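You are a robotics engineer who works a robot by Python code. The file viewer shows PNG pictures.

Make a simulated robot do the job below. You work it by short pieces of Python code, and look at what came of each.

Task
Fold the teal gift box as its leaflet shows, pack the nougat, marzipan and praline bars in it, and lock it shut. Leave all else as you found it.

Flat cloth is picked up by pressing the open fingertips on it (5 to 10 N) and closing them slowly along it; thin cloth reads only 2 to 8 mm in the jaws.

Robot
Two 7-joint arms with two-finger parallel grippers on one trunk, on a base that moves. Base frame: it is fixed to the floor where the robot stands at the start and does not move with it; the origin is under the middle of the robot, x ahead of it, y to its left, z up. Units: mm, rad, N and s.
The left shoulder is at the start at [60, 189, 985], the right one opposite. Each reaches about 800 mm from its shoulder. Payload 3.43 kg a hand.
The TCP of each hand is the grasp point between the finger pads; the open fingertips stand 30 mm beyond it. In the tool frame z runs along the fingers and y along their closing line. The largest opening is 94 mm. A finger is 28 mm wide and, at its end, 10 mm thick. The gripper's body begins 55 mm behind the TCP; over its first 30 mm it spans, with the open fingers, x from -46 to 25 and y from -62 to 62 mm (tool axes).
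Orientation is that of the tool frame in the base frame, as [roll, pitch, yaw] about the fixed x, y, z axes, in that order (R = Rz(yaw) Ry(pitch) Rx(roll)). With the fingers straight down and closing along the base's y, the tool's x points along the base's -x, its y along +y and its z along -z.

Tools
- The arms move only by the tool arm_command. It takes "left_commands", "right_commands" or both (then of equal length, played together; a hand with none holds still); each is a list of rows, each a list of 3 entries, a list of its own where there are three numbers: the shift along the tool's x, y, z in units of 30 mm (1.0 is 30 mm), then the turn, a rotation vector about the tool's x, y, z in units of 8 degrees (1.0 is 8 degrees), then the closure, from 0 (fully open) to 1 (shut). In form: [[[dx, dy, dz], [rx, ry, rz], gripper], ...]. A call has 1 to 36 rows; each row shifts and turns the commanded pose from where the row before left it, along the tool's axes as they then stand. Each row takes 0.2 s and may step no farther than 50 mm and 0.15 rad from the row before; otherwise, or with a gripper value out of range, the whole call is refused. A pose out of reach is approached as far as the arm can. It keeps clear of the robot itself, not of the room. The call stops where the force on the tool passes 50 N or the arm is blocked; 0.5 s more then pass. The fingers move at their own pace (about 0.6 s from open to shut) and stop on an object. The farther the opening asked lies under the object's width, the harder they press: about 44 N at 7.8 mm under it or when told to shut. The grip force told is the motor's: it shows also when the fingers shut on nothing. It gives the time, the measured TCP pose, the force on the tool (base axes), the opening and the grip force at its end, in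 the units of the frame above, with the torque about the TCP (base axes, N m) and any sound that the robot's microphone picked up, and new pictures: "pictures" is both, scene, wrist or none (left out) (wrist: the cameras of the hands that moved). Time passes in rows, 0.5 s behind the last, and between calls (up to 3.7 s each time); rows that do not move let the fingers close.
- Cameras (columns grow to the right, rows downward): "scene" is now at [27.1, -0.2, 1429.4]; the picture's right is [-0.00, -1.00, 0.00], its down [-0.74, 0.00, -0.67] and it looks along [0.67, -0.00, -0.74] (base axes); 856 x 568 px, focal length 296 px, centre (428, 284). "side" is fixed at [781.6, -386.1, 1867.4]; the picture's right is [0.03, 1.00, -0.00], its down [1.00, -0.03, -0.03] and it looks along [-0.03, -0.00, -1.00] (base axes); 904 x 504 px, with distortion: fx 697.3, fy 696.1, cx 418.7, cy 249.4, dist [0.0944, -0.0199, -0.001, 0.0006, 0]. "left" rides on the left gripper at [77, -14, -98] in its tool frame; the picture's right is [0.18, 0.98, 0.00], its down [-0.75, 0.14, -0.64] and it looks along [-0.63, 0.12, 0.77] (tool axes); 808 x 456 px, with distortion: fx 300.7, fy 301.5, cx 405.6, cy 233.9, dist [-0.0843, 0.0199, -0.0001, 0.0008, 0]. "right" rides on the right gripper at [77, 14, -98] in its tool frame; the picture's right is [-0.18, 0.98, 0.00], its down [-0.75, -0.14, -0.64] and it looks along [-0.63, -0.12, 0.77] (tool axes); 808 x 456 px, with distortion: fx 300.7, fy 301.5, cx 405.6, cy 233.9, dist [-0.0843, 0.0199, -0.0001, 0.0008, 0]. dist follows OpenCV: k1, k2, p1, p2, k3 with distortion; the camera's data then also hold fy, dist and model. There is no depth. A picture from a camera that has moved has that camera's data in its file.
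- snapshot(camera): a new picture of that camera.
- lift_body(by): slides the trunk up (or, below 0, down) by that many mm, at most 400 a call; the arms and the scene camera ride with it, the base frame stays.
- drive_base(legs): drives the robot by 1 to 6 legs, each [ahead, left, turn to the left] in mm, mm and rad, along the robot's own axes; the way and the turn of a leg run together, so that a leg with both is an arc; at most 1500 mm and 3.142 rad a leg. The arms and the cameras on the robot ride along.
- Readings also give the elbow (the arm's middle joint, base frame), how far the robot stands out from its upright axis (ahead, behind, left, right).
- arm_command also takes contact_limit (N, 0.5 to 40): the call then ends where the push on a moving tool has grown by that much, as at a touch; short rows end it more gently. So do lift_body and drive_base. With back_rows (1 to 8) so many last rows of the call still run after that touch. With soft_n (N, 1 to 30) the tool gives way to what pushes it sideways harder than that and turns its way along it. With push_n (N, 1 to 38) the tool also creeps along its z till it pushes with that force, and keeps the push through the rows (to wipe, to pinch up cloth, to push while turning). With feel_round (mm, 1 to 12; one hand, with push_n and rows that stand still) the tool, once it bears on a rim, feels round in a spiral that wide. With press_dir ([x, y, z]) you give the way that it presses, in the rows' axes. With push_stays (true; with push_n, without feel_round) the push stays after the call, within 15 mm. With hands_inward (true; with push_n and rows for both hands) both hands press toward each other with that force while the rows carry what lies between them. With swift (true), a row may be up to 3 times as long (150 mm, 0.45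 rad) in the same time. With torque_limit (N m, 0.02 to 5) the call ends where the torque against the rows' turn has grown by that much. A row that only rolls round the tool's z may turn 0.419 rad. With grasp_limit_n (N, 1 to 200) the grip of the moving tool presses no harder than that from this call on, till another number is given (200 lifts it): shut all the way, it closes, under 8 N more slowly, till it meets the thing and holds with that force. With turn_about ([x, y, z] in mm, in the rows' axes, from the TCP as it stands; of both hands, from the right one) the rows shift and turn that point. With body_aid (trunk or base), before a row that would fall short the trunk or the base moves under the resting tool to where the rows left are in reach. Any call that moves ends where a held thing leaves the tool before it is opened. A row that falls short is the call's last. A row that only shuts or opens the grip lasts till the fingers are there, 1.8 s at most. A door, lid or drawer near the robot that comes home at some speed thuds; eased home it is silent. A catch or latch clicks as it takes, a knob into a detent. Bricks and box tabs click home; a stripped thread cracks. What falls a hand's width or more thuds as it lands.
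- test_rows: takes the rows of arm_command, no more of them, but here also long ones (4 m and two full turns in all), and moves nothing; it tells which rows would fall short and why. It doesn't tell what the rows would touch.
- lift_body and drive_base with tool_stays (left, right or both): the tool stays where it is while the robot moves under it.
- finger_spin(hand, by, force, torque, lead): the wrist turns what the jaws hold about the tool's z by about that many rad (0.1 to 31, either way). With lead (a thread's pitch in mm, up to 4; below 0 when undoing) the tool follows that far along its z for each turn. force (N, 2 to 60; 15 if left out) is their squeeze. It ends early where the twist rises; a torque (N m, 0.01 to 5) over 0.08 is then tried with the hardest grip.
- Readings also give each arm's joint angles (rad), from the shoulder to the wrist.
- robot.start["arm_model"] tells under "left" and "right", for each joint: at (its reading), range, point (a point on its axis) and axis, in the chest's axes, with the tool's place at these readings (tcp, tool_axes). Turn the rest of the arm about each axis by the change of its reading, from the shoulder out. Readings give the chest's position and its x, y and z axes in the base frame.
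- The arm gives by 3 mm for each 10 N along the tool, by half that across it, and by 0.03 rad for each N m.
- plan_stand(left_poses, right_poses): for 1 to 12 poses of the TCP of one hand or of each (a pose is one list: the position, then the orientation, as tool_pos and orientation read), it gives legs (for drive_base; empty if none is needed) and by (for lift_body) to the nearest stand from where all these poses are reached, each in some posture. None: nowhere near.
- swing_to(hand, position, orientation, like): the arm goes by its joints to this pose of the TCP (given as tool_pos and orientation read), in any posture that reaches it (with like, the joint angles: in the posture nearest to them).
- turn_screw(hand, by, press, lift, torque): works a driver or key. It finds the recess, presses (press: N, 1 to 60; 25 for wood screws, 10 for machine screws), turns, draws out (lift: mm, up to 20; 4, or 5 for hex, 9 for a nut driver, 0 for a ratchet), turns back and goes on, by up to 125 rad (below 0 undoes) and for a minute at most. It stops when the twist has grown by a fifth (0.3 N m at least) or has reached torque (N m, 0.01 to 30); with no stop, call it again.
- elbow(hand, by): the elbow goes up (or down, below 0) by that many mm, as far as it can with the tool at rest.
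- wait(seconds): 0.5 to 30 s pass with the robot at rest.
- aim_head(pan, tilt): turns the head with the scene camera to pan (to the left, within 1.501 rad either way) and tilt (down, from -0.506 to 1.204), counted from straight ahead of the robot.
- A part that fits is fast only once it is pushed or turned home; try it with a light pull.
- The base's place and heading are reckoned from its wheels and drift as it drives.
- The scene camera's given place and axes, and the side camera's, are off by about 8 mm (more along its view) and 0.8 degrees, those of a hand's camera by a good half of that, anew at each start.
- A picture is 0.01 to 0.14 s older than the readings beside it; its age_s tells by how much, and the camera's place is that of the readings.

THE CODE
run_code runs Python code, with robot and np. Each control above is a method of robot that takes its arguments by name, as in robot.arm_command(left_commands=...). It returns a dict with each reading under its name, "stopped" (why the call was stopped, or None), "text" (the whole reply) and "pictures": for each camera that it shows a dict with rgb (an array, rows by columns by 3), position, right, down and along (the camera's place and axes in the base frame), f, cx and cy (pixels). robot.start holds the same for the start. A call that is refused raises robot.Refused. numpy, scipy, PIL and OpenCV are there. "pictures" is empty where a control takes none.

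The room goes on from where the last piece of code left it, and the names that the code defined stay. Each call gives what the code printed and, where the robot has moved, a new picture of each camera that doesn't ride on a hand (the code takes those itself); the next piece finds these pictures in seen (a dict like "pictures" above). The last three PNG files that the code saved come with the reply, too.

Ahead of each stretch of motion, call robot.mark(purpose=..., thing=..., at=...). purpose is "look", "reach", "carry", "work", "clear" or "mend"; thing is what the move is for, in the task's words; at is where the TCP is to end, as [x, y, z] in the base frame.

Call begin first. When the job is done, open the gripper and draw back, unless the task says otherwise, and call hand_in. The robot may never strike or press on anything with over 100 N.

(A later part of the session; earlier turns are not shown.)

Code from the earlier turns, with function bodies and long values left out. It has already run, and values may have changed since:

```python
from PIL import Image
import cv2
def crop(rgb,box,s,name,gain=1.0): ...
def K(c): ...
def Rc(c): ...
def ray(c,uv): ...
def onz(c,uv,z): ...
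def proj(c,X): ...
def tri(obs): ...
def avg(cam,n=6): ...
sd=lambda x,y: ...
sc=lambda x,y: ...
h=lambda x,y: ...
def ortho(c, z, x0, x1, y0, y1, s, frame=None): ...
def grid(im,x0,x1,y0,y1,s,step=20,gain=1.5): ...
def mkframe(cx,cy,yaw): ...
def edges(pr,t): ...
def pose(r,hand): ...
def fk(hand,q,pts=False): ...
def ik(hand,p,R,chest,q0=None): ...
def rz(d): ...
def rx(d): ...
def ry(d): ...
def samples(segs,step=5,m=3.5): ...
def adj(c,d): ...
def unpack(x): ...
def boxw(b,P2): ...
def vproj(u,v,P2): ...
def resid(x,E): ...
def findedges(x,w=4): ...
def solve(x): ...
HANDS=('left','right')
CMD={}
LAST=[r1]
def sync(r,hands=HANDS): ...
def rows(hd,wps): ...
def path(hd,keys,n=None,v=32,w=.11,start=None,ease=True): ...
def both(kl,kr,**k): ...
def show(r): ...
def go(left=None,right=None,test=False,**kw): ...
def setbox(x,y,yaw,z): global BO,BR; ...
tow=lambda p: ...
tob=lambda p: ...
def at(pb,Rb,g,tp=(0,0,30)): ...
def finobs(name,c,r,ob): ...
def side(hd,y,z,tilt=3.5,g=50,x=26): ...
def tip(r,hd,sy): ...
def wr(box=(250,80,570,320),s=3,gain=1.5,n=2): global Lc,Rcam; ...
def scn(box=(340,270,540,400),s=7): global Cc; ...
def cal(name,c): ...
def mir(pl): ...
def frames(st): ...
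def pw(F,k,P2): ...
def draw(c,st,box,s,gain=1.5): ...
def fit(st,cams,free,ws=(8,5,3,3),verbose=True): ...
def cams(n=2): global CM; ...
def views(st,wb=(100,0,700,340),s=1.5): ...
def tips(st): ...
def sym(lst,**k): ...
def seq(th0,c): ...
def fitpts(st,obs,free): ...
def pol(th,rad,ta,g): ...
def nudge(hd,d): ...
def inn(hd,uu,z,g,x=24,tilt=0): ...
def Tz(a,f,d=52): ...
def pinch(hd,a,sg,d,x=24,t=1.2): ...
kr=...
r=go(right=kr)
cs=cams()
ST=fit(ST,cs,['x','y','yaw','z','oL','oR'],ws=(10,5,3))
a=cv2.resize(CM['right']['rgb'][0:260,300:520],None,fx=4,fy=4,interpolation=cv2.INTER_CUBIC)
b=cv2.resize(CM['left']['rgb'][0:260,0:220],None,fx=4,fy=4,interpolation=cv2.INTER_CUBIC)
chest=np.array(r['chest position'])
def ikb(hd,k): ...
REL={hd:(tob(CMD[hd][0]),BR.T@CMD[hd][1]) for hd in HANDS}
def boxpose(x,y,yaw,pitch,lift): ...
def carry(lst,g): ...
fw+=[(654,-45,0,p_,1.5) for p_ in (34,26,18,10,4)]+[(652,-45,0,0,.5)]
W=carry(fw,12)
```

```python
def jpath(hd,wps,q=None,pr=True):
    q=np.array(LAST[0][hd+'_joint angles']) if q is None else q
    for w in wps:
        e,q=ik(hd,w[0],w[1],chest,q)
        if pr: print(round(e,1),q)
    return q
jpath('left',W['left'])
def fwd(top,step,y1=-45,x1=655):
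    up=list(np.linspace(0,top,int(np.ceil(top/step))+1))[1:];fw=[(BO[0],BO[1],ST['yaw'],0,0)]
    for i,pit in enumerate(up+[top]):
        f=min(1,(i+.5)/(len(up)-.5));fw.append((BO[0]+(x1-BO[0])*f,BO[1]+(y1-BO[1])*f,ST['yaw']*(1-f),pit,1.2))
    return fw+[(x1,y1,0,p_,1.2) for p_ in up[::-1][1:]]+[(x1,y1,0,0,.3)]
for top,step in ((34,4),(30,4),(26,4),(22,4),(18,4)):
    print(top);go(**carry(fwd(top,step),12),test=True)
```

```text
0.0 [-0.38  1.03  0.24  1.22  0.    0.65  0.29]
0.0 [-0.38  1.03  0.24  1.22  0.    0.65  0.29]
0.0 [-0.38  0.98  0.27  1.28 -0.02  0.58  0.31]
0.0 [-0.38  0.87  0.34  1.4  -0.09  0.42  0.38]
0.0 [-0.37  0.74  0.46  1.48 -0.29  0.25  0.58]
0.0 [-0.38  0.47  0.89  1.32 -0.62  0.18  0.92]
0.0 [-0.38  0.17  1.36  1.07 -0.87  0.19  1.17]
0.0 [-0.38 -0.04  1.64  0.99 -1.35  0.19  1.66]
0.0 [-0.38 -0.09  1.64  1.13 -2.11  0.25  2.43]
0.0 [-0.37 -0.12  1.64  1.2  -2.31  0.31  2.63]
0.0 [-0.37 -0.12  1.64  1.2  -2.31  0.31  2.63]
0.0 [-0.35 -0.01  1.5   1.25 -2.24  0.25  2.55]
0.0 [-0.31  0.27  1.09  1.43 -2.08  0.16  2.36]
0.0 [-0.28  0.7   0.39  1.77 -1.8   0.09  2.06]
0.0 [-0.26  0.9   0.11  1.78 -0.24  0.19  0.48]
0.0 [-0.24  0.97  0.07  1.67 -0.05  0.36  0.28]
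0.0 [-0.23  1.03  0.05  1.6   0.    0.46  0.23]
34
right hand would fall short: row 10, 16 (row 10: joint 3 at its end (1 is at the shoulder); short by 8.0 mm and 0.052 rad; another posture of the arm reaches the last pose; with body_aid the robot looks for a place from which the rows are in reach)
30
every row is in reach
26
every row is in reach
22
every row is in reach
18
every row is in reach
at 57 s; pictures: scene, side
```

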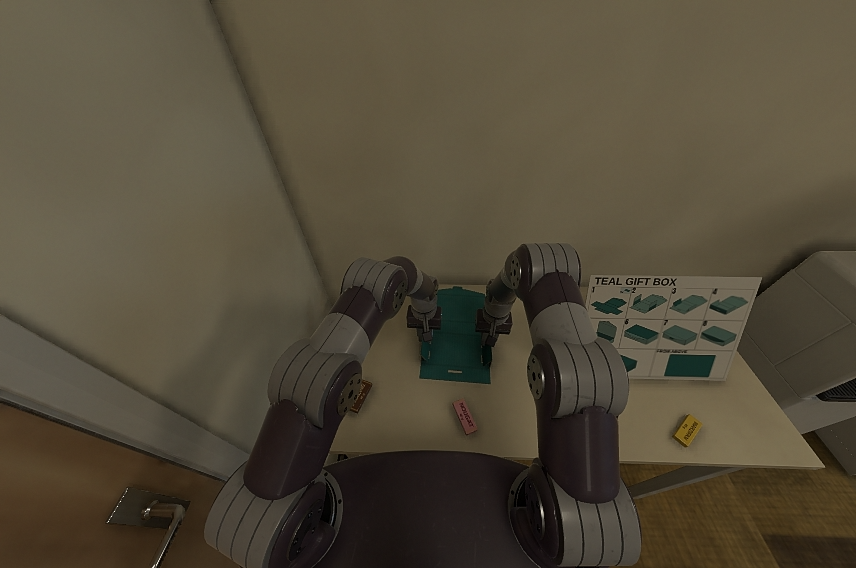

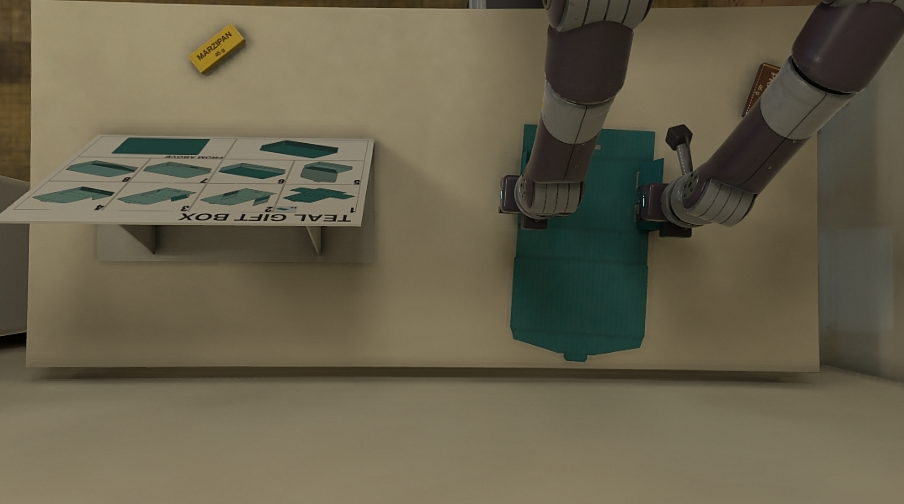

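```python
W=carry(fwd(26,4),12)
robot.mark(purpose='work',thing='front wall of the teal gift box',at=W['right'][-1][0].tolist())
r=go(**W);print(r['left_joint angles'],r['right_joint angles'])
cs=cams();ST.update(x=655,y=-45,yaw=0,front=11,roll=0)
ST=fit(ST,cs,['x','y','yaw','z','pitch','front','back'],ws=(10,8,5,3));views(ST,(100,0,700,400),1.5)
```

```text
left box [ -2.99 173.24  47.4 ] err [-0.35 -0.4   0.6 ] rot [-0.78  0.    0.27] F [-0.61  2.36  3.8 ] T [-0.29, -0.01, 0.03] w 15.7 12.4
right box [ 15.82 -15.84  47.5 ] err [0.85 0.13 0.71] rot [ 0.84 -0.11 -0.17] F [-0.35 -5.05  0.7 ] T [0.4, 0.1, 0.03] w 15.7 11.3
['time: 61.0', "left joints allow a turn about the tool's z of: [3.142, -2.793]", "right joints allow a turn about the tool's z of: [2.793, -3.142]", 'stops so far: 1']
[-0.227, 0.967, 0.188, 1.504, 0.024, 0.476, 0.208] [-0.187, 0.96, 0.195, 1.511, 0.026, 0.468, 0.164]
{'x': (655.1, 0.2), 'y': (-45.4, 0.1), 'yaw': (0.1, 0.0), 'z': (779.7, 0.3), 'pitch': (-3.3, 0.3), 'front': (13.7, 1.2), 'back': (-3.4, 0.4)} n 442 med 0.28
at 61 s; pictures: scene, side, a.png, b.png
```

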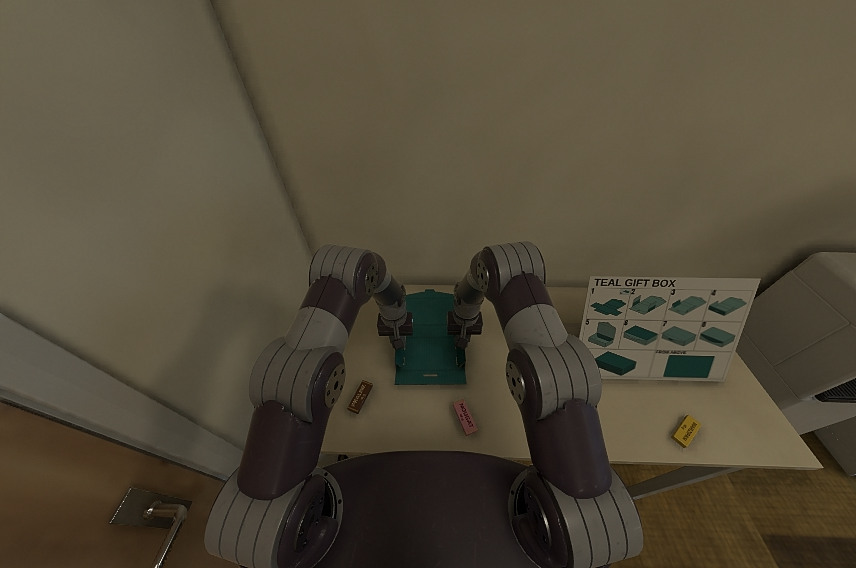

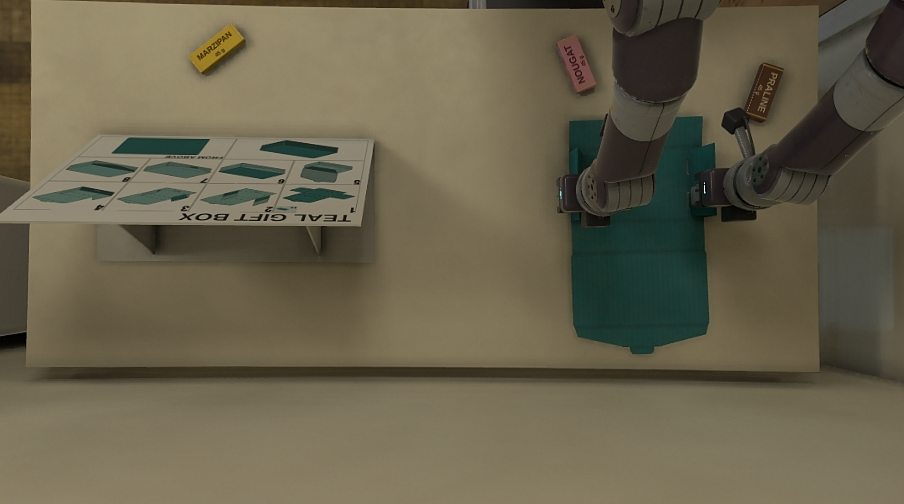

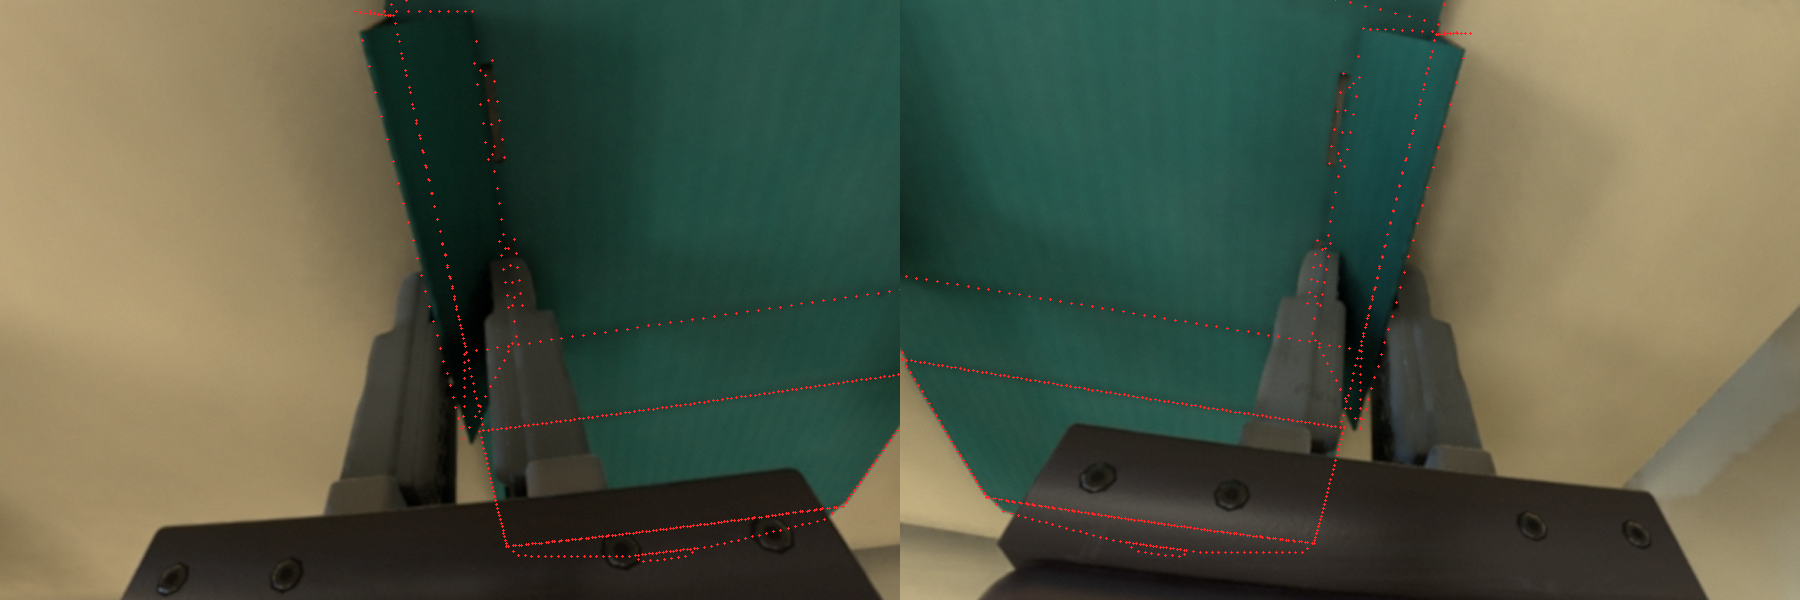

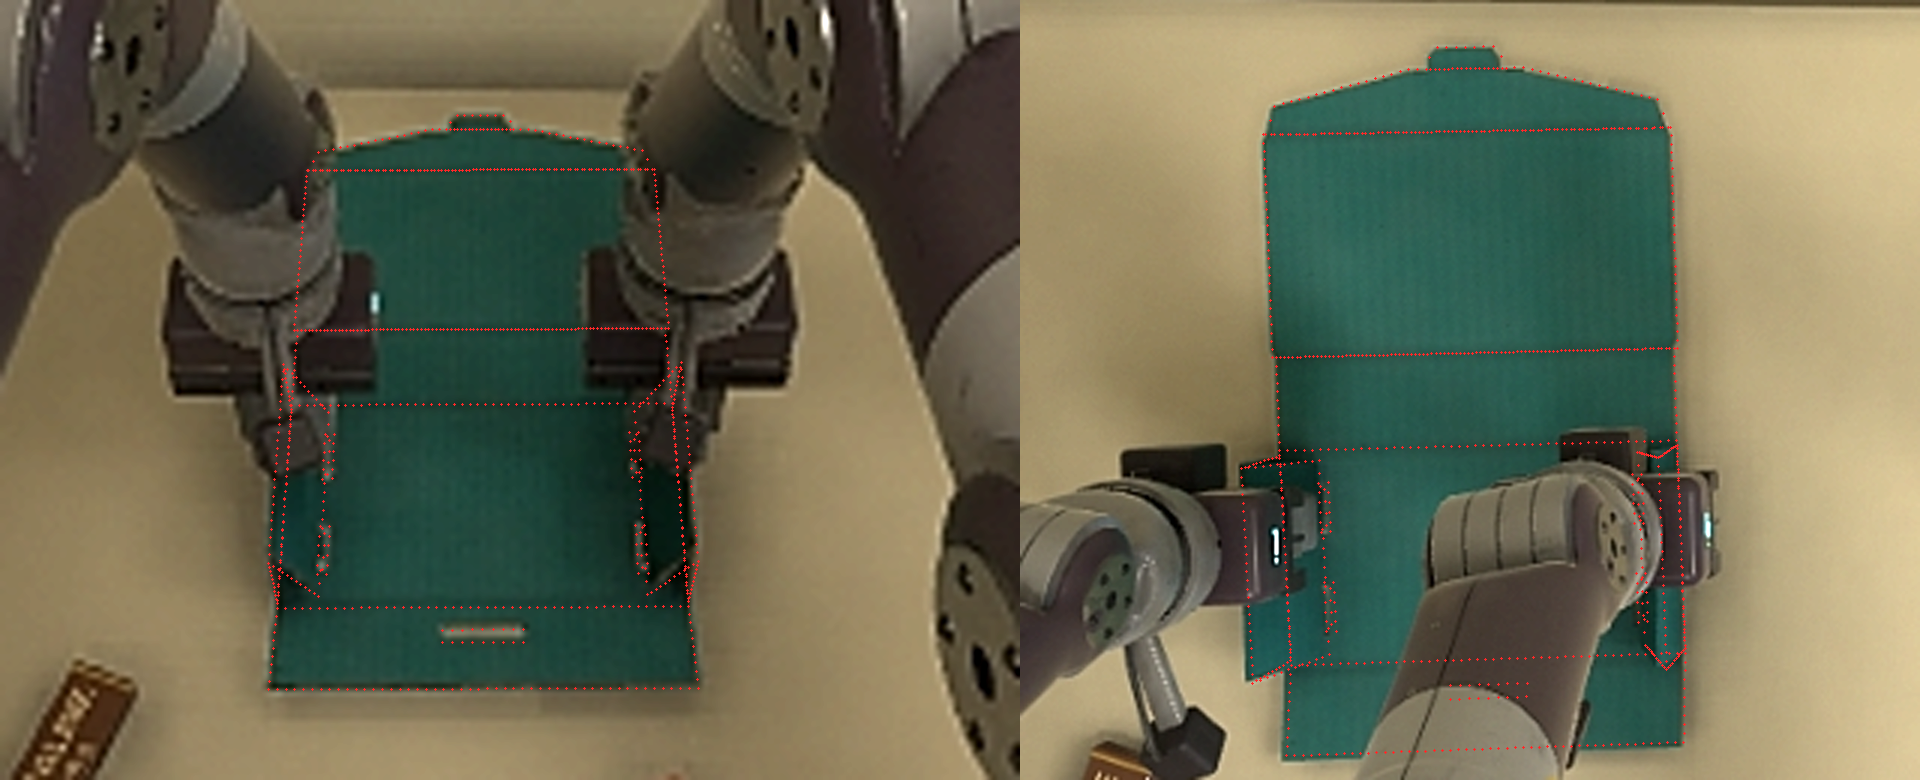

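```python
ST.update(pitch=0,back=0,z=782.3,front=8)
ST=fit(ST,cs,['x','y','yaw','z','front'],ws=(8,5,3))
setbox(655,-45,0,780.)
bk=[(654,-3),(650,-7),(640,-12),(620,-16.5),(594,-20.5),(566,-24),(542,-26.5),(526,-28),(522,-28.5),(522,-28.5),(530,-27),(550,-24.5),(576,-21),(602,-17.5),(624,-13.5),(640,-9),(648,-4.5),(650,-1.5)]
W=carry([(x,-45,0,p_,.9) for x,p_ in bk]+[(650,-45,0,0,.3)],12)
t=go(**W,test=True)
if 'every row' in t['text']:
    robot.mark(purpose='work',thing='back wall of the teal gift box',at=W['right'][-1][0].tolist())
    r=go(**W);print(r['left_joint angles'],r['right_joint angles'])
    cs=cams();ST.update(x=650,back=8)
    ST=fit(ST,cs,['x','y','yaw','z','front','back','lid'],ws=(16,10,8,5,3));views(ST,(100,0,700,400),1.5)
```

```text
{'x': (654.9, 0.1), 'y': (-46.3, 0.1), 'yaw': (0.4, 0.0), 'z': (782.7, 0.1), 'front': (5.8, 1.1)} n 446 med 0.3
every row is in reach
left box [19.1 94.6 47.2] err [ 1.12 -0.07  0.4 ] rot [-0.84  0.17  0.03] F [-0.1  3.4  5.3] T [-0.25, 0.07, -0.04] w 15.4 11.1
right box [ 19.1 -95.8  47.2] err [ 0.36 -0.05  0.41] rot [ 0.84 -0.12 -0.29] F [-0.4 -4.7  1.1] T [0.29, -0.07, -0.01] w 15.7 12.3
['time: 65.2', "left joints allow a turn about the tool's z of: [3.142, -2.793]", "right joints allow a turn about the tool's z of: [2.793, -3.142]", 'stops so far: 1']
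[-0.225, 0.942, 0.227, 1.499, 0.03, 0.473, 0.197] [-0.192, 0.932, 0.234, 1.51, 0.024, 0.459, 0.173]
{'x': (650.2, 0.1), 'y': (-43.2, 0.1), 'yaw': (-0.1, 0.0), 'z': (781.6, 0.3), 'front': (7.0, 1.0), 'back': (6.3, 0.5), 'lid': (-0.9, 0.6)} n 407 med 0.22
at 65 s; pictures: scene, side, a.png, b.png
```

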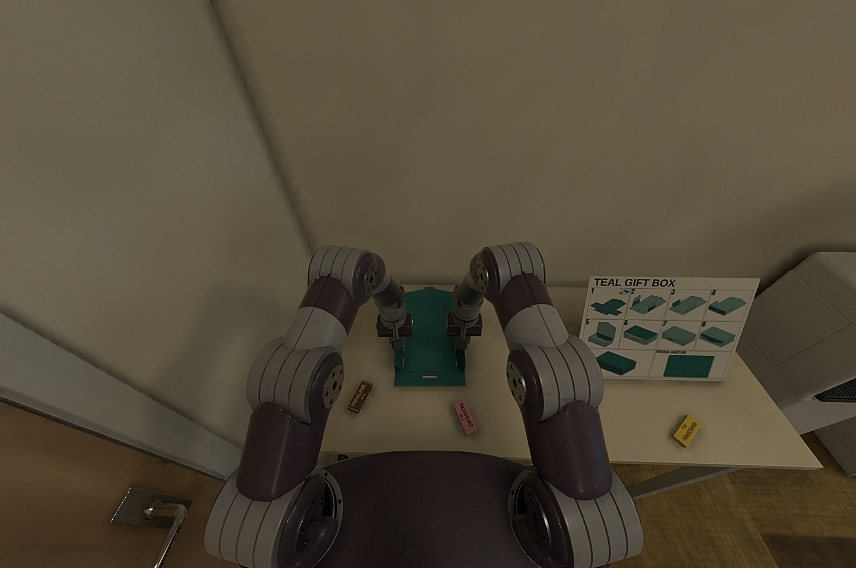

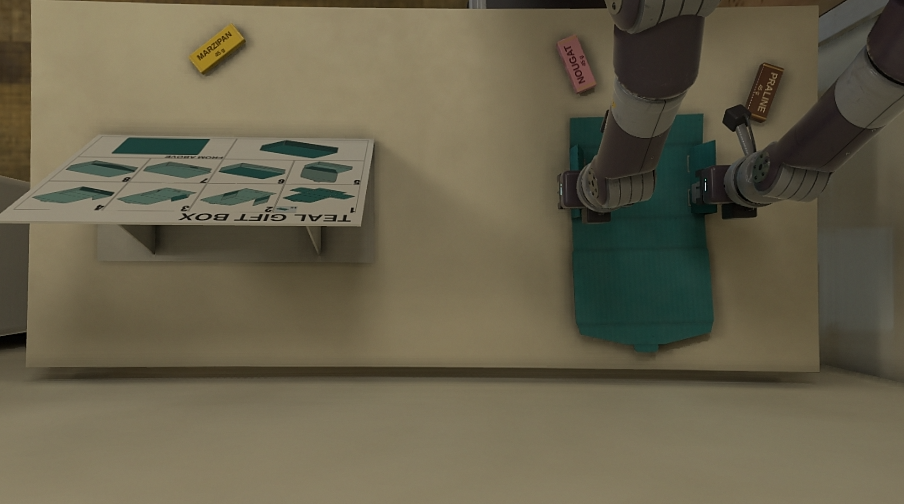

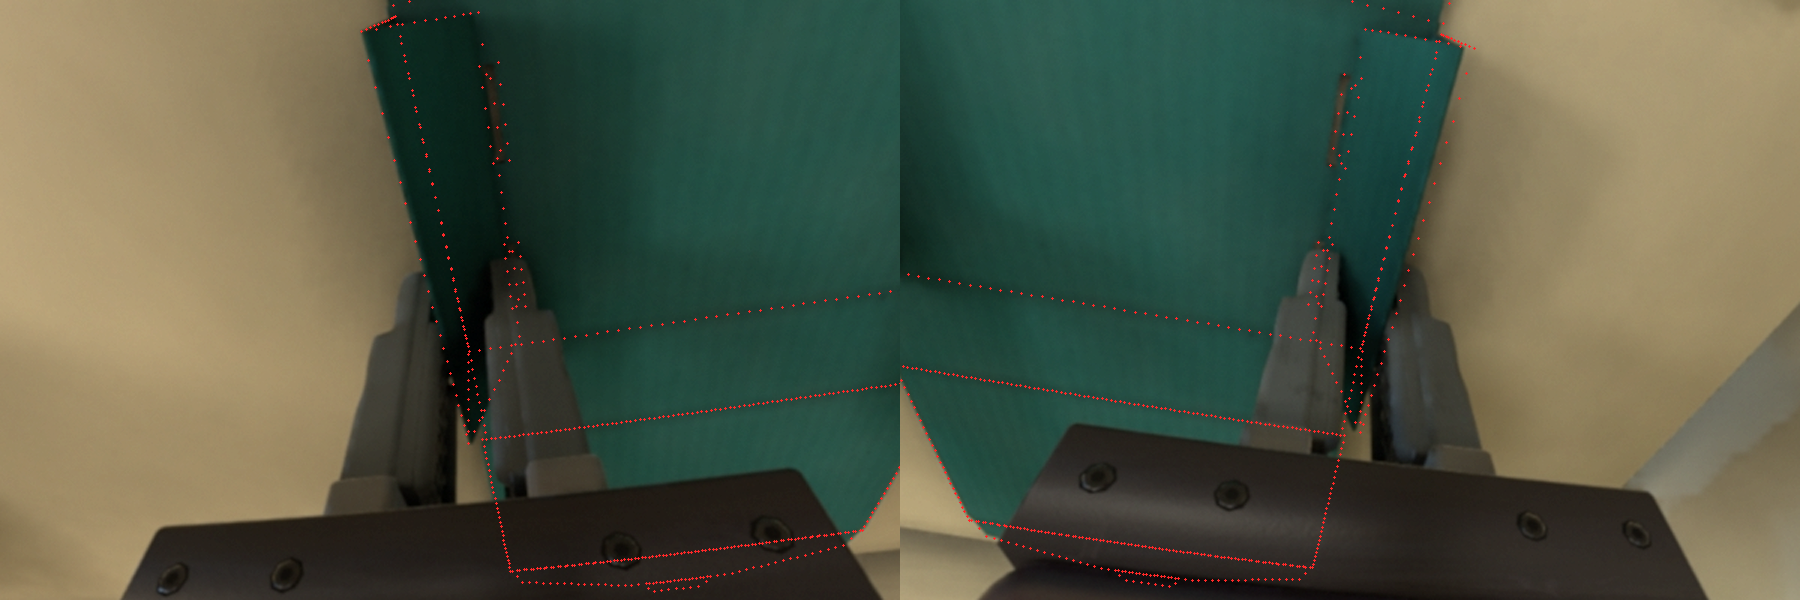

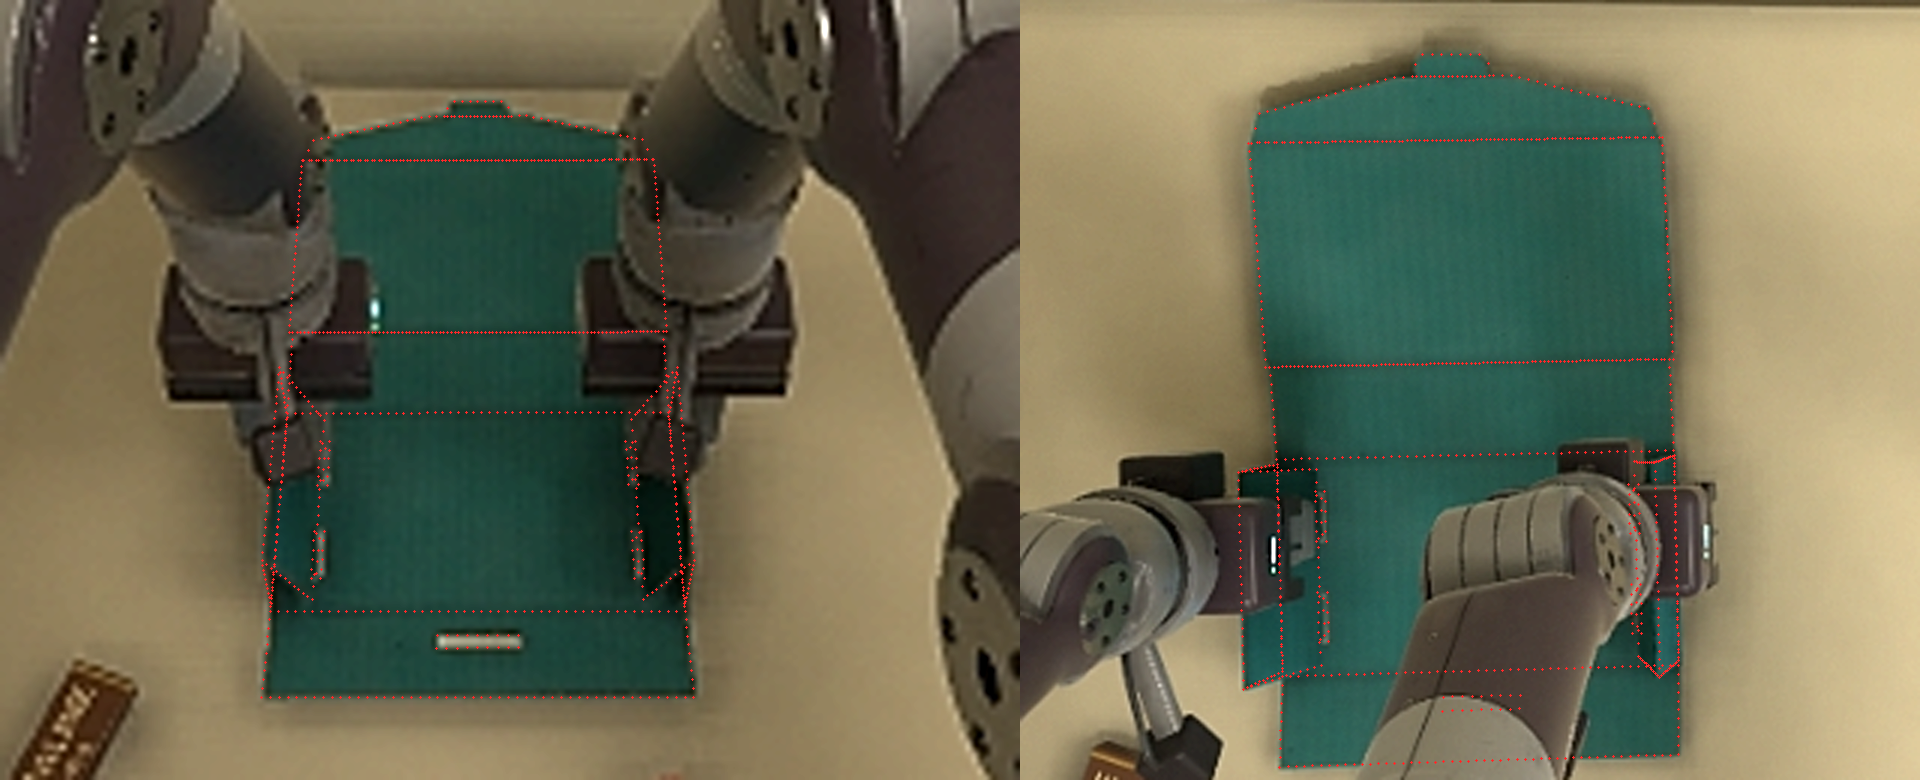

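```python
setbox(650,-46,0,780.)
def fr_(x,z,psi,g=40,y=-15,fin=1,yaw=0):
    # right hand, jaws along x; fin=1: lower/front finger's pad edge, fin=-1: upper/rear
    return at((x,y,z),rz(yaw)@ry(-psi)@rz(90),g,(0,fin*(g/2+1),30))
p,R,g=CMD['right']
k=[(p+[0,0,1],R,32),(p+[0,0,10],R,40)]
k+=path('right',[at((12,-95,62),rz(6),40),at((-45,-75,66),ry(-4)@rz(45),40),at((-85,-28,40),ry(-10)@rz(82),40),fr_(-106,6,12)],start=k[-1],w=.115)
print(len(k));t=go(right=k,test=True)
if 'every row' in t['text']:
    robot.mark(purpose='reach',thing='front wall of the teal gift box',at=k[-1][0].tolist())
    r=go(right=k);print(r['right_joint angles']);cs=cams()
    ST=fit(ST,cs,['x','y','yaw','z','roll','front','back','oR'],ws=(10,8,5,3));views(ST,(100,0,700,400),1.5)
    print(tob(pw(frames(ST),'front',(-101.75,-15))[0]),tip(r,'right',1))
```

```text
18
every row is in reach
left box [24.  95.2 47.2] err [ 1.02 -0.47  0.4 ] rot [-0.89  0.17  0.03] F [-2.1  1.2  4.9] T [-0.26, 0.03, -0.03] w 15.4 11.5
right box [-91.4 -14.5  39.1] err [ 0.3   0.5  -0.61] rot [-0.23 -0.01  0.05] F [0.1 0.4 0.1] T [-0.01, 0.0, -0.01] w 39.3 0.1
['time: 69.2', "right joints allow a turn about the tool's z of: [3.665, -4.538]", 'stops so far: 1']
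[-0.546, 0.347, 1.077, 1.454, -0.942, 0.138, -0.098]
{'x': (650.9, 0.1), 'y': (-45.0, 0.1), 'yaw': (0.3, 0.0), 'z': (780.9, 0.2), 'roll': (0.1, 0.1), 'front': (6.4, 0.9), 'back': (6.3, 0.1), 'oR': (88.6, 0.1)} n 481 med 0.16
[-100.52  -14.5     6.04] [-105.36  -14.65    5.46]
at 69 s; pictures: scene, side, a.png, b.png
```

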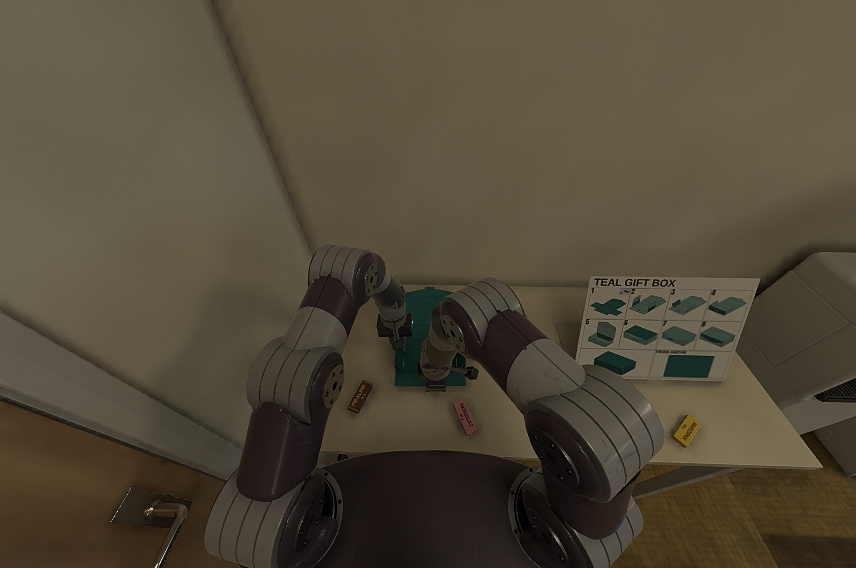

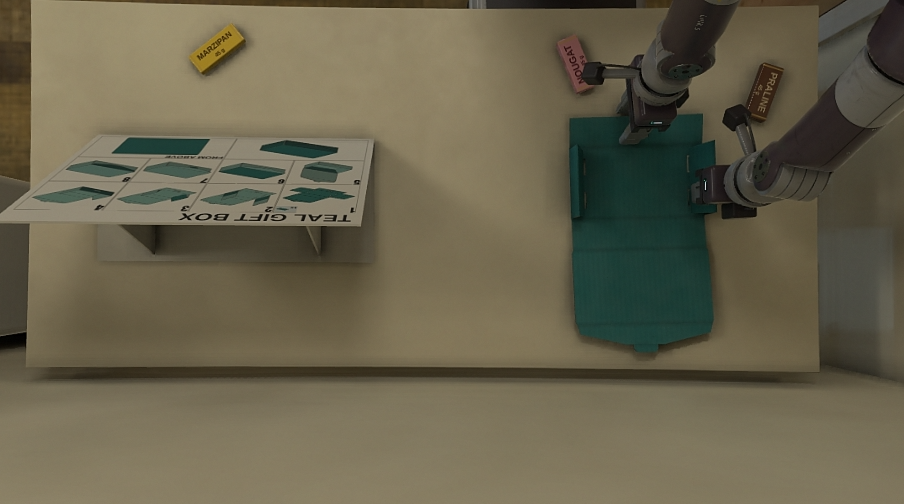

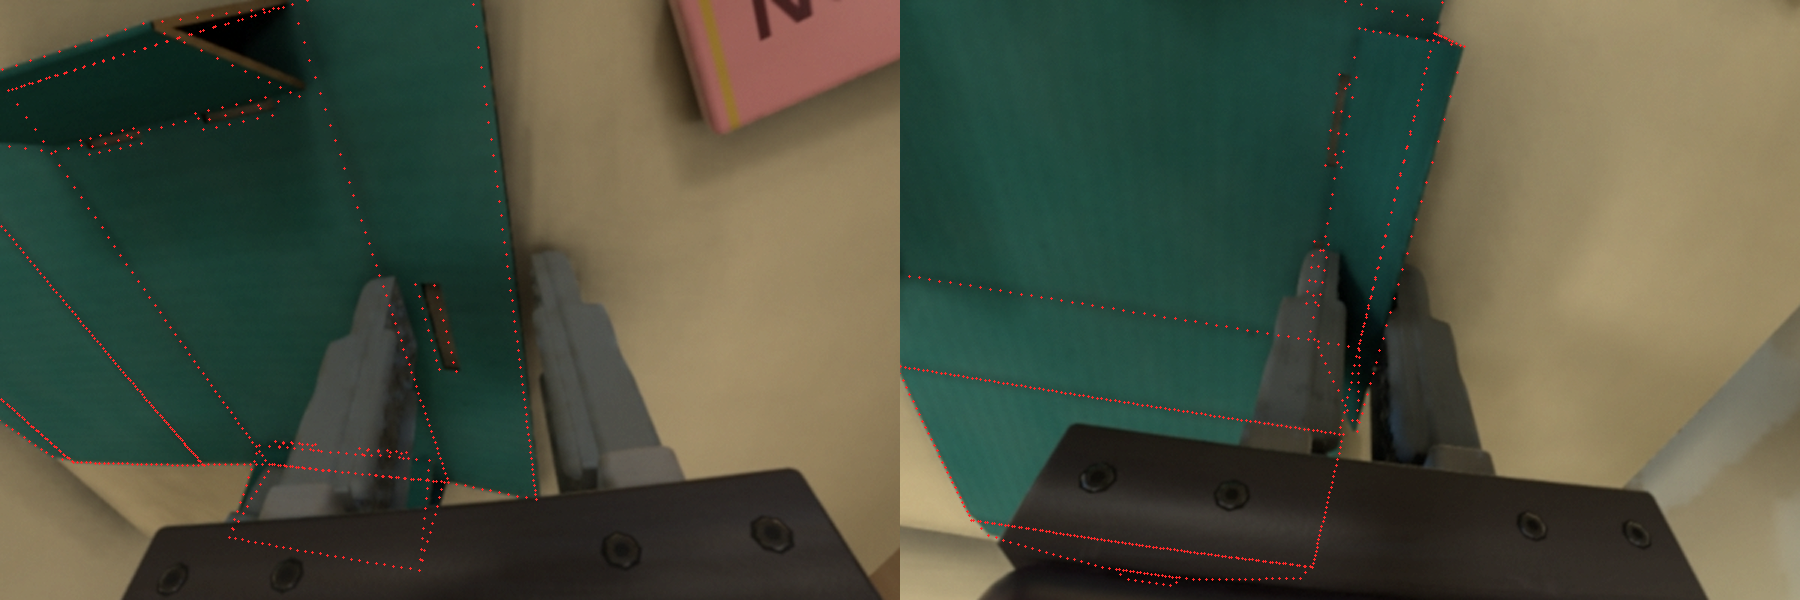

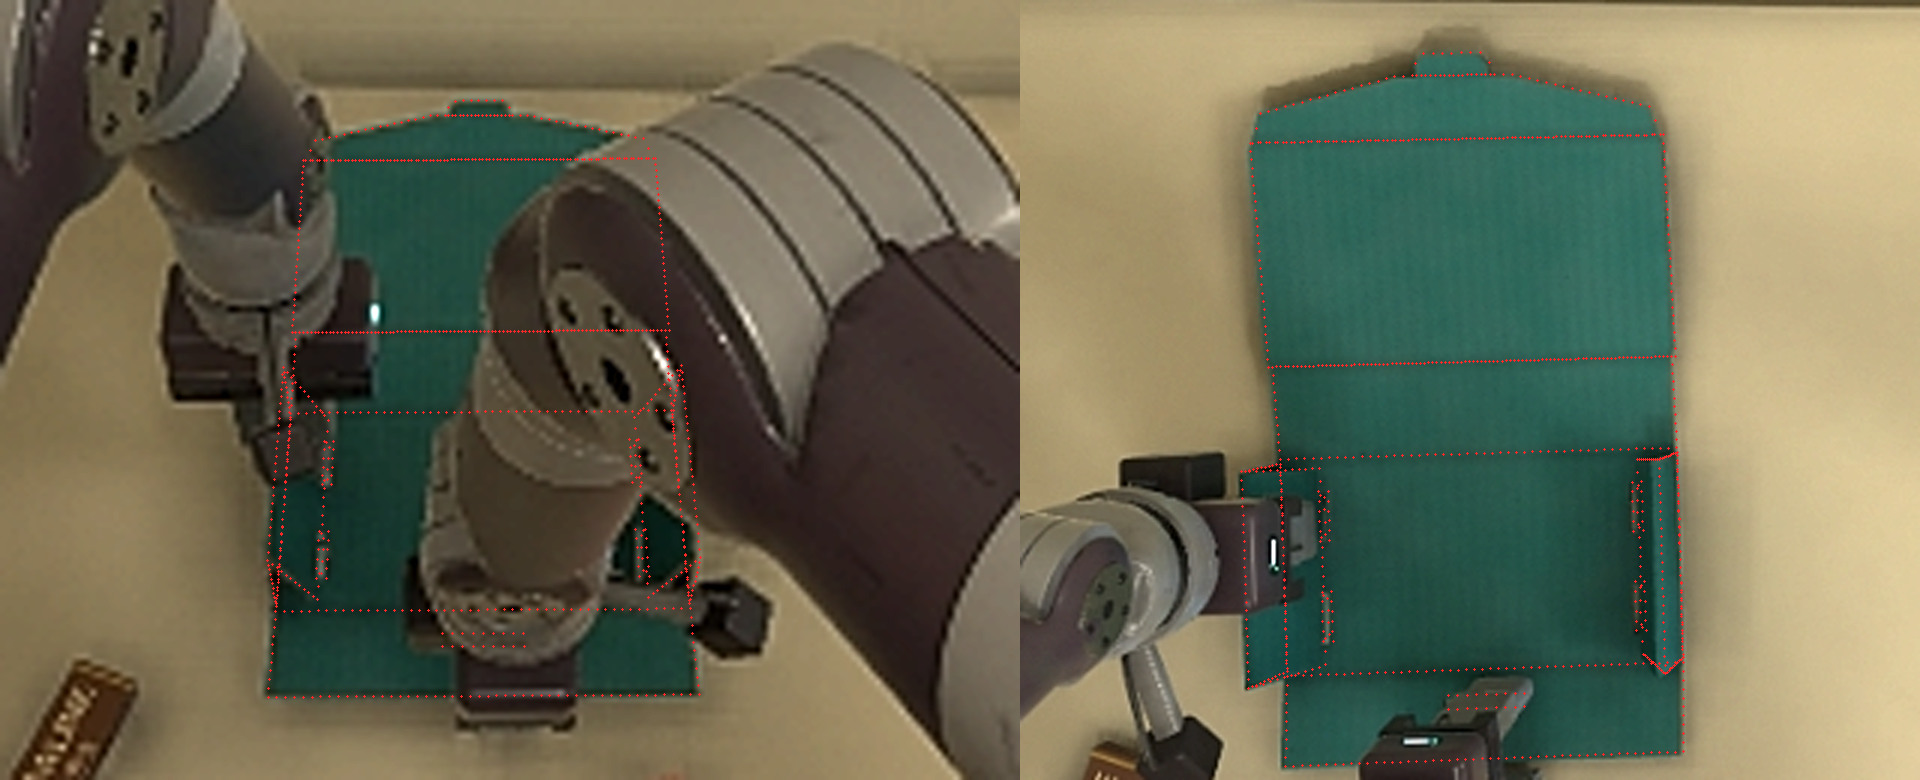

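```python
setbox(ST['x']-.3,ST['y'],ST['yaw'],780.)
k=[fr_(-104.5,3,12),fr_(-101.5,2.6,12),fr_(-99,2.6,12)]
for th,psi,dl in [(8.5,14,2),(12,17,2.2),(17,20,2.4),(23,22,2.7),(30,23,3.2),(38,23,4)]:
    a,t=np.radians([th,psi]);k.append(fr_(-56-(45.75-dl)*np.cos(a)+3.5*np.sin(t),1+(45.75-dl)*np.sin(a)-3.5*np.cos(t),psi))
k+=[fr_(x,z,22) for x,z in [(-81,26),(-74,28),(-67,29),(-61.5,30),(-58,30),(-56.5,30),(-56.5,30),(-56.5,30)]]
t=go(right=k,test=True)
if 'every row' in t['text']:
    robot.mark(purpose='work',thing='front wall of the teal gift box',at=k[-1][0].tolist())
    r=go(right=k);print(r['right_joint angles']);cs=cams();ST.update(front=90)
    ST=fit(ST,cs,['x','y','yaw','z','roll','front','back'],ws=(10,8,5,3));views(ST,(100,0,700,400),1.5)
```

```text
every row is in reach
left box [24.75 93.83 48.  ] err [ 1.92 -0.78  1.2 ] rot [-0.89 -0.    0.38] F [ 1.7  -0.31  4.6 ] T [-0.33, -0.07, 0.12] w 15.3 10.9
right box [-48.94 -14.34  67.2 ] err [-0.67  0.66  1.52] rot [-0.    0.08 -0.04] F [-2.   -0.99  0.7 ] T [-0.05, 0.02, 0.01] w 39.4 0.6
['time: 72.7', "right joints allow a turn about the tool's z of: [3.316, -4.363]", 'stops so far: 1']
[-0.532, 0.173, 1.307, 1.253, -1.218, 0.204, 0.136]
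{'x': (653.5, 0.1), 'y': (-47.0, 0.1), 'yaw': (1.0, 0.1), 'z': (781.0, 0.2), 'roll': (-0.3, 0.1), 'front': (84.7, 0.6), 'back': (6.3, 0.1)} n 435 med 0.25
at 73 s; pictures: scene, side, a.png, b.png
```

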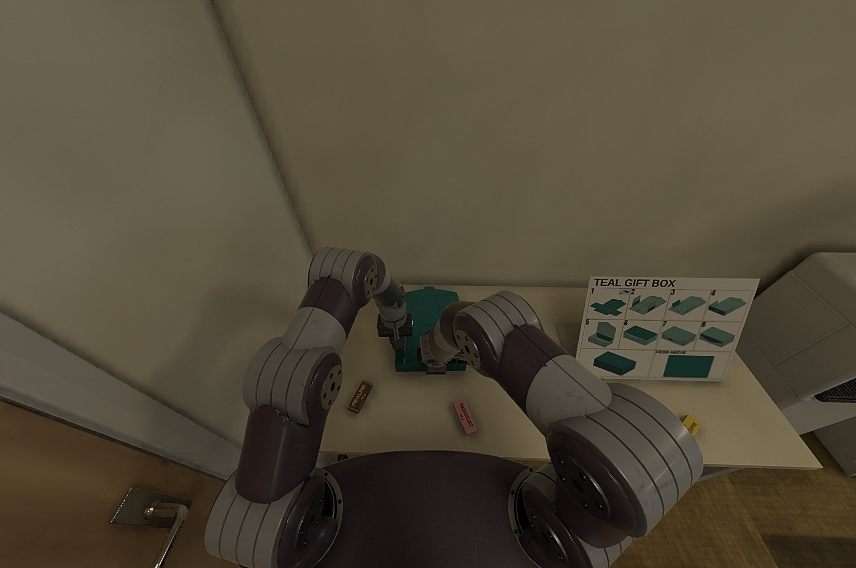

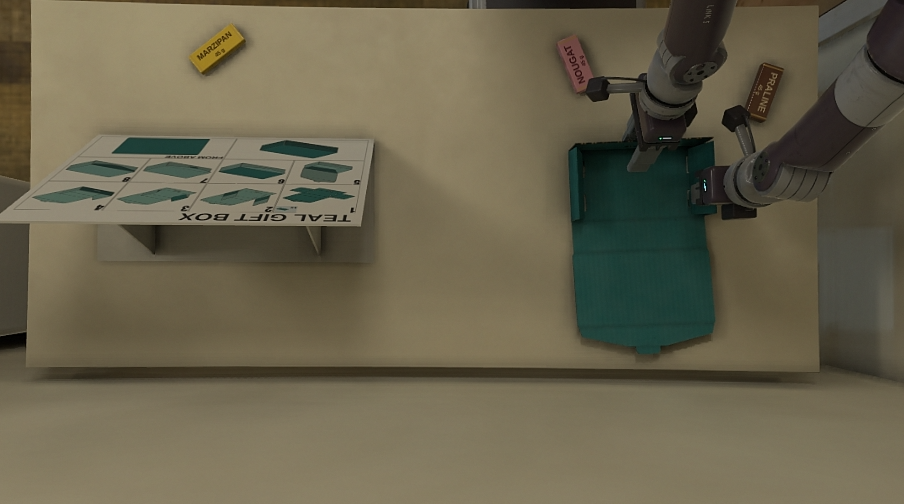

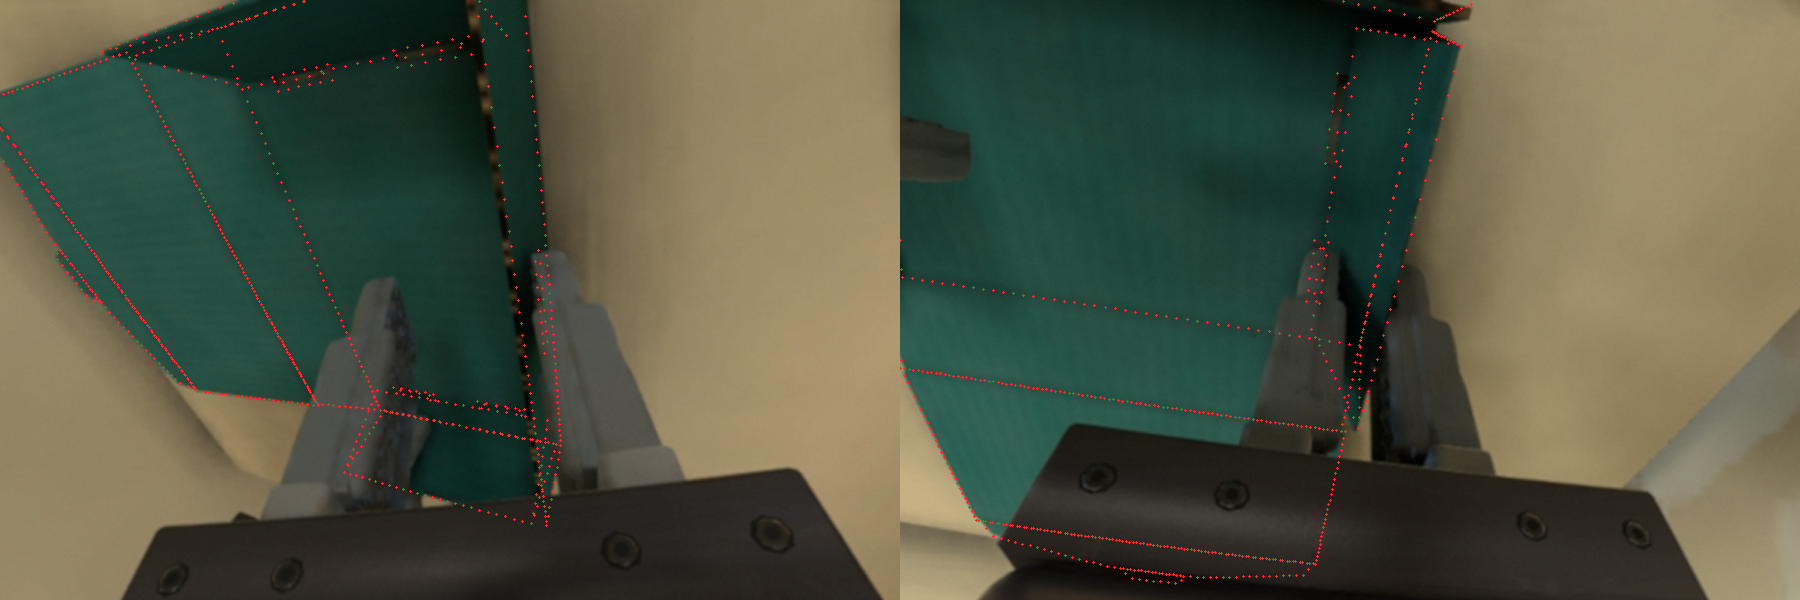

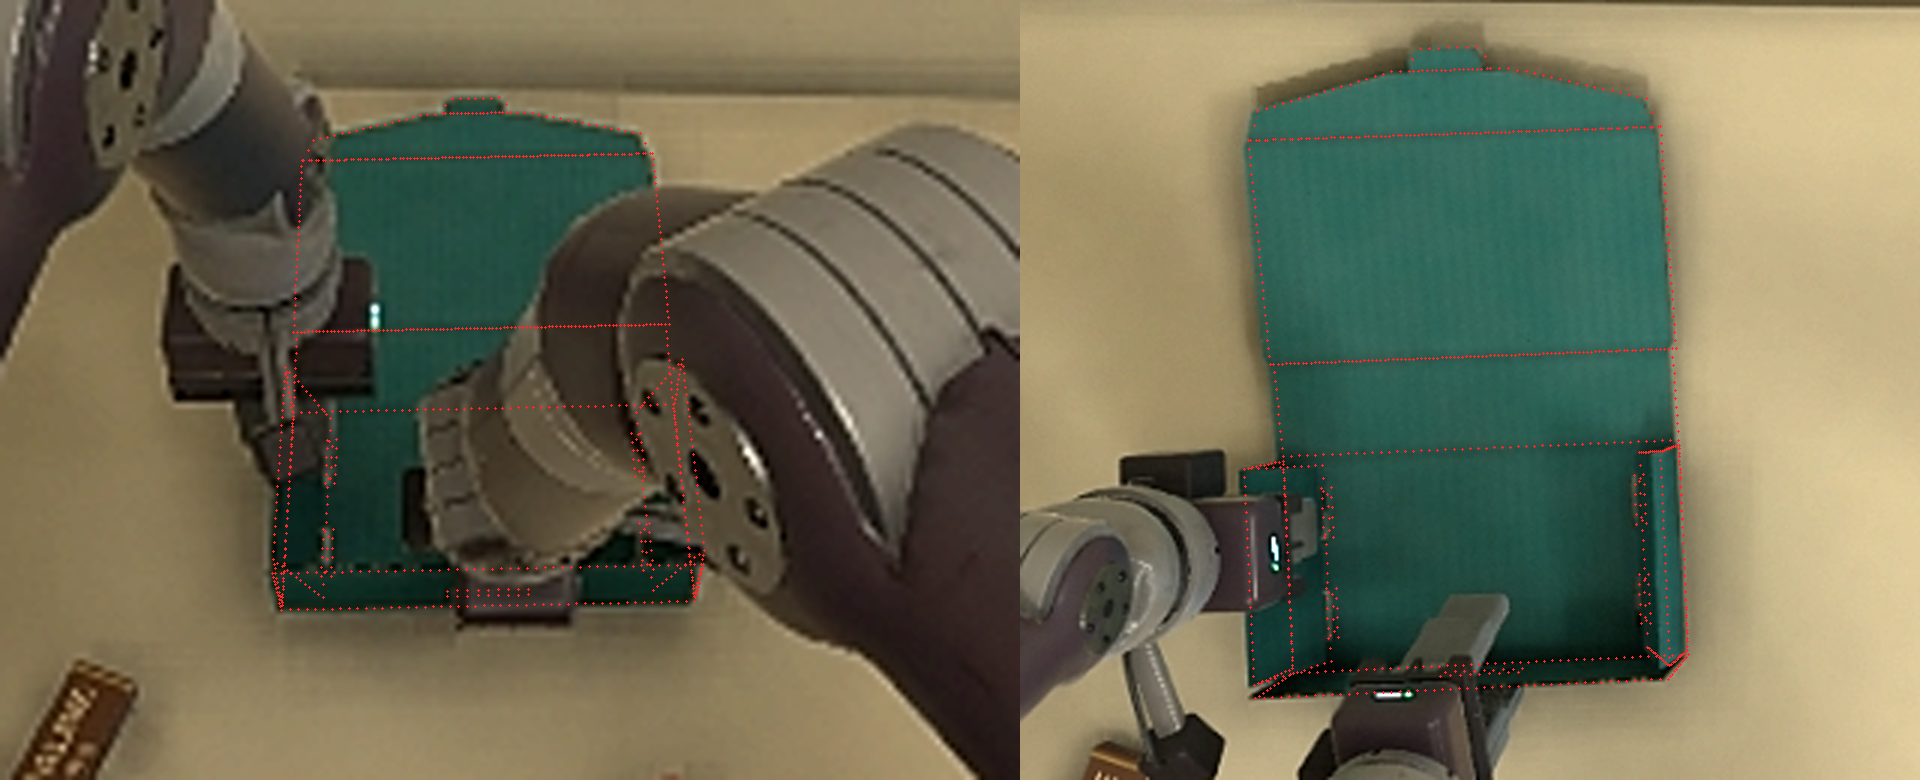

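```python
k0=[fr_(-54,29.5,22),fr_(-52,29.5,22),fr_(-51.5,29.5,22),fr_(-51.5,29.5,22)]
setbox(ST['x']-.3,ST['y']+.6,ST['yaw'],780.)
def sc_(x,y,z,psi,tau=40,g=50): return at((x,y,z),ry(-psi)@rx(tau),g,(0,-(g/2+1),30))
k=k0+[fr_(-63,33,21),fr_(-76,38,19),fr_(-85,50,16)]
k+=path('right',[at((-60,-55,75),ry(-12)@rx(8)@rz(62),50),at((0,-135,75),ry(-12)@rx(22)@rz(30),50),sc_(110,-150,35,14,34),sc_(184,-116,11,13,38)],start=k[-1],w=.115)
print(len(k))
p,R,g=CMD['left'];sh=BR@np.array([-1.,0,0])
kl=[(p,R,12)]*8+[(p+[0,0,1],R,26)]*3+[(p+sh*d+[0,0,1],R,26) for d in (6,16,24,26)]+[(p+sh*26+[0,0,1],R,12)]*5+[(p+sh*26,R,12)]
t=go(left=kl,right=k,test=True)
if 'every row' in t['text']:
    robot.mark(purpose='work',thing='front wall of the teal gift box',at=k0[-1][0].tolist())
    r=go(right=k0)
    robot.mark(purpose='reach',thing='back wall of the teal gift box',at=k[-1][0].tolist())
    r=go(left=kl[4:],right=k[4:]);print(r['right_joint angles']);cs=cams();ST.update(front=44)
    ST=fit(ST,cs,['x','y','yaw','z','roll','front','back'],ws=(10,8,5,3));views(ST,(100,0,700,400),1.5)
    print(tob(pw(frames(ST),'lid',(184,-102.6))[0]),tip(r,'right',-1))
```

```text
26
every row is in reach
left box [23.54 94.81 48.  ] err [ 2.1  -0.91  1.2 ] rot [-0.95 -0.06  0.5 ] F [3.71 0.73 4.6 ] T [-0.37, -0.09, 0.19] w 15.3 11.1
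right box [-47.06 -12.37  65.6 ] err [-0.96  0.65  0.42] rot [-0.12  0.19  0.02] F [-5.72 -1.2  -0.1 ] T [-0.02, 0.18, 0.09] w 40.2 1.7
['time: 73.6', "right joints allow a turn about the tool's z of: [3.491, -4.363]", 'stops so far: 1']
left box [-2.13 96.96 46.1 ] err [ 2.44  1.25 -0.7 ] rot [-0.89 -0.06  0.27] F [-0.19  0.6   1.1 ] T [-0.4, -0.09, 0.05] w 17.5 11.8
right box [ 175.59 -113.41   49.4 ] err [ 0.51  0.58 -0.23] rot [ 0.42 -0.23  0.09] F [-0.31 -0.69  0.4 ] T [-0.01, 0.0, -0.01] w 48.8 0.0
['time: 79.1', "left joints allow a turn about the tool's z of: [3.142, -2.618]", "right joints allow a turn about the tool's z of: [0.524, -5.411]", 'stops so far: 1']
[0.105, 1.649, -0.302, 0.878, -2.276, -0.99, 2.414]
{'x': (653.0, 0.3), 'y': (-43.3, 0.2), 'yaw': (-1.4, 0.1), 'z': (781.2, 0.5), 'roll': (0.4, 0.2), 'front': (39.7, 1.1), 'back': (5.6, 0.3)} n 355 med 0.27
[ 178.82 -107.23   11.73] [ 184.59 -114.66   11.16]
at 79 s; pictures: scene, side, a.png, b.png
```

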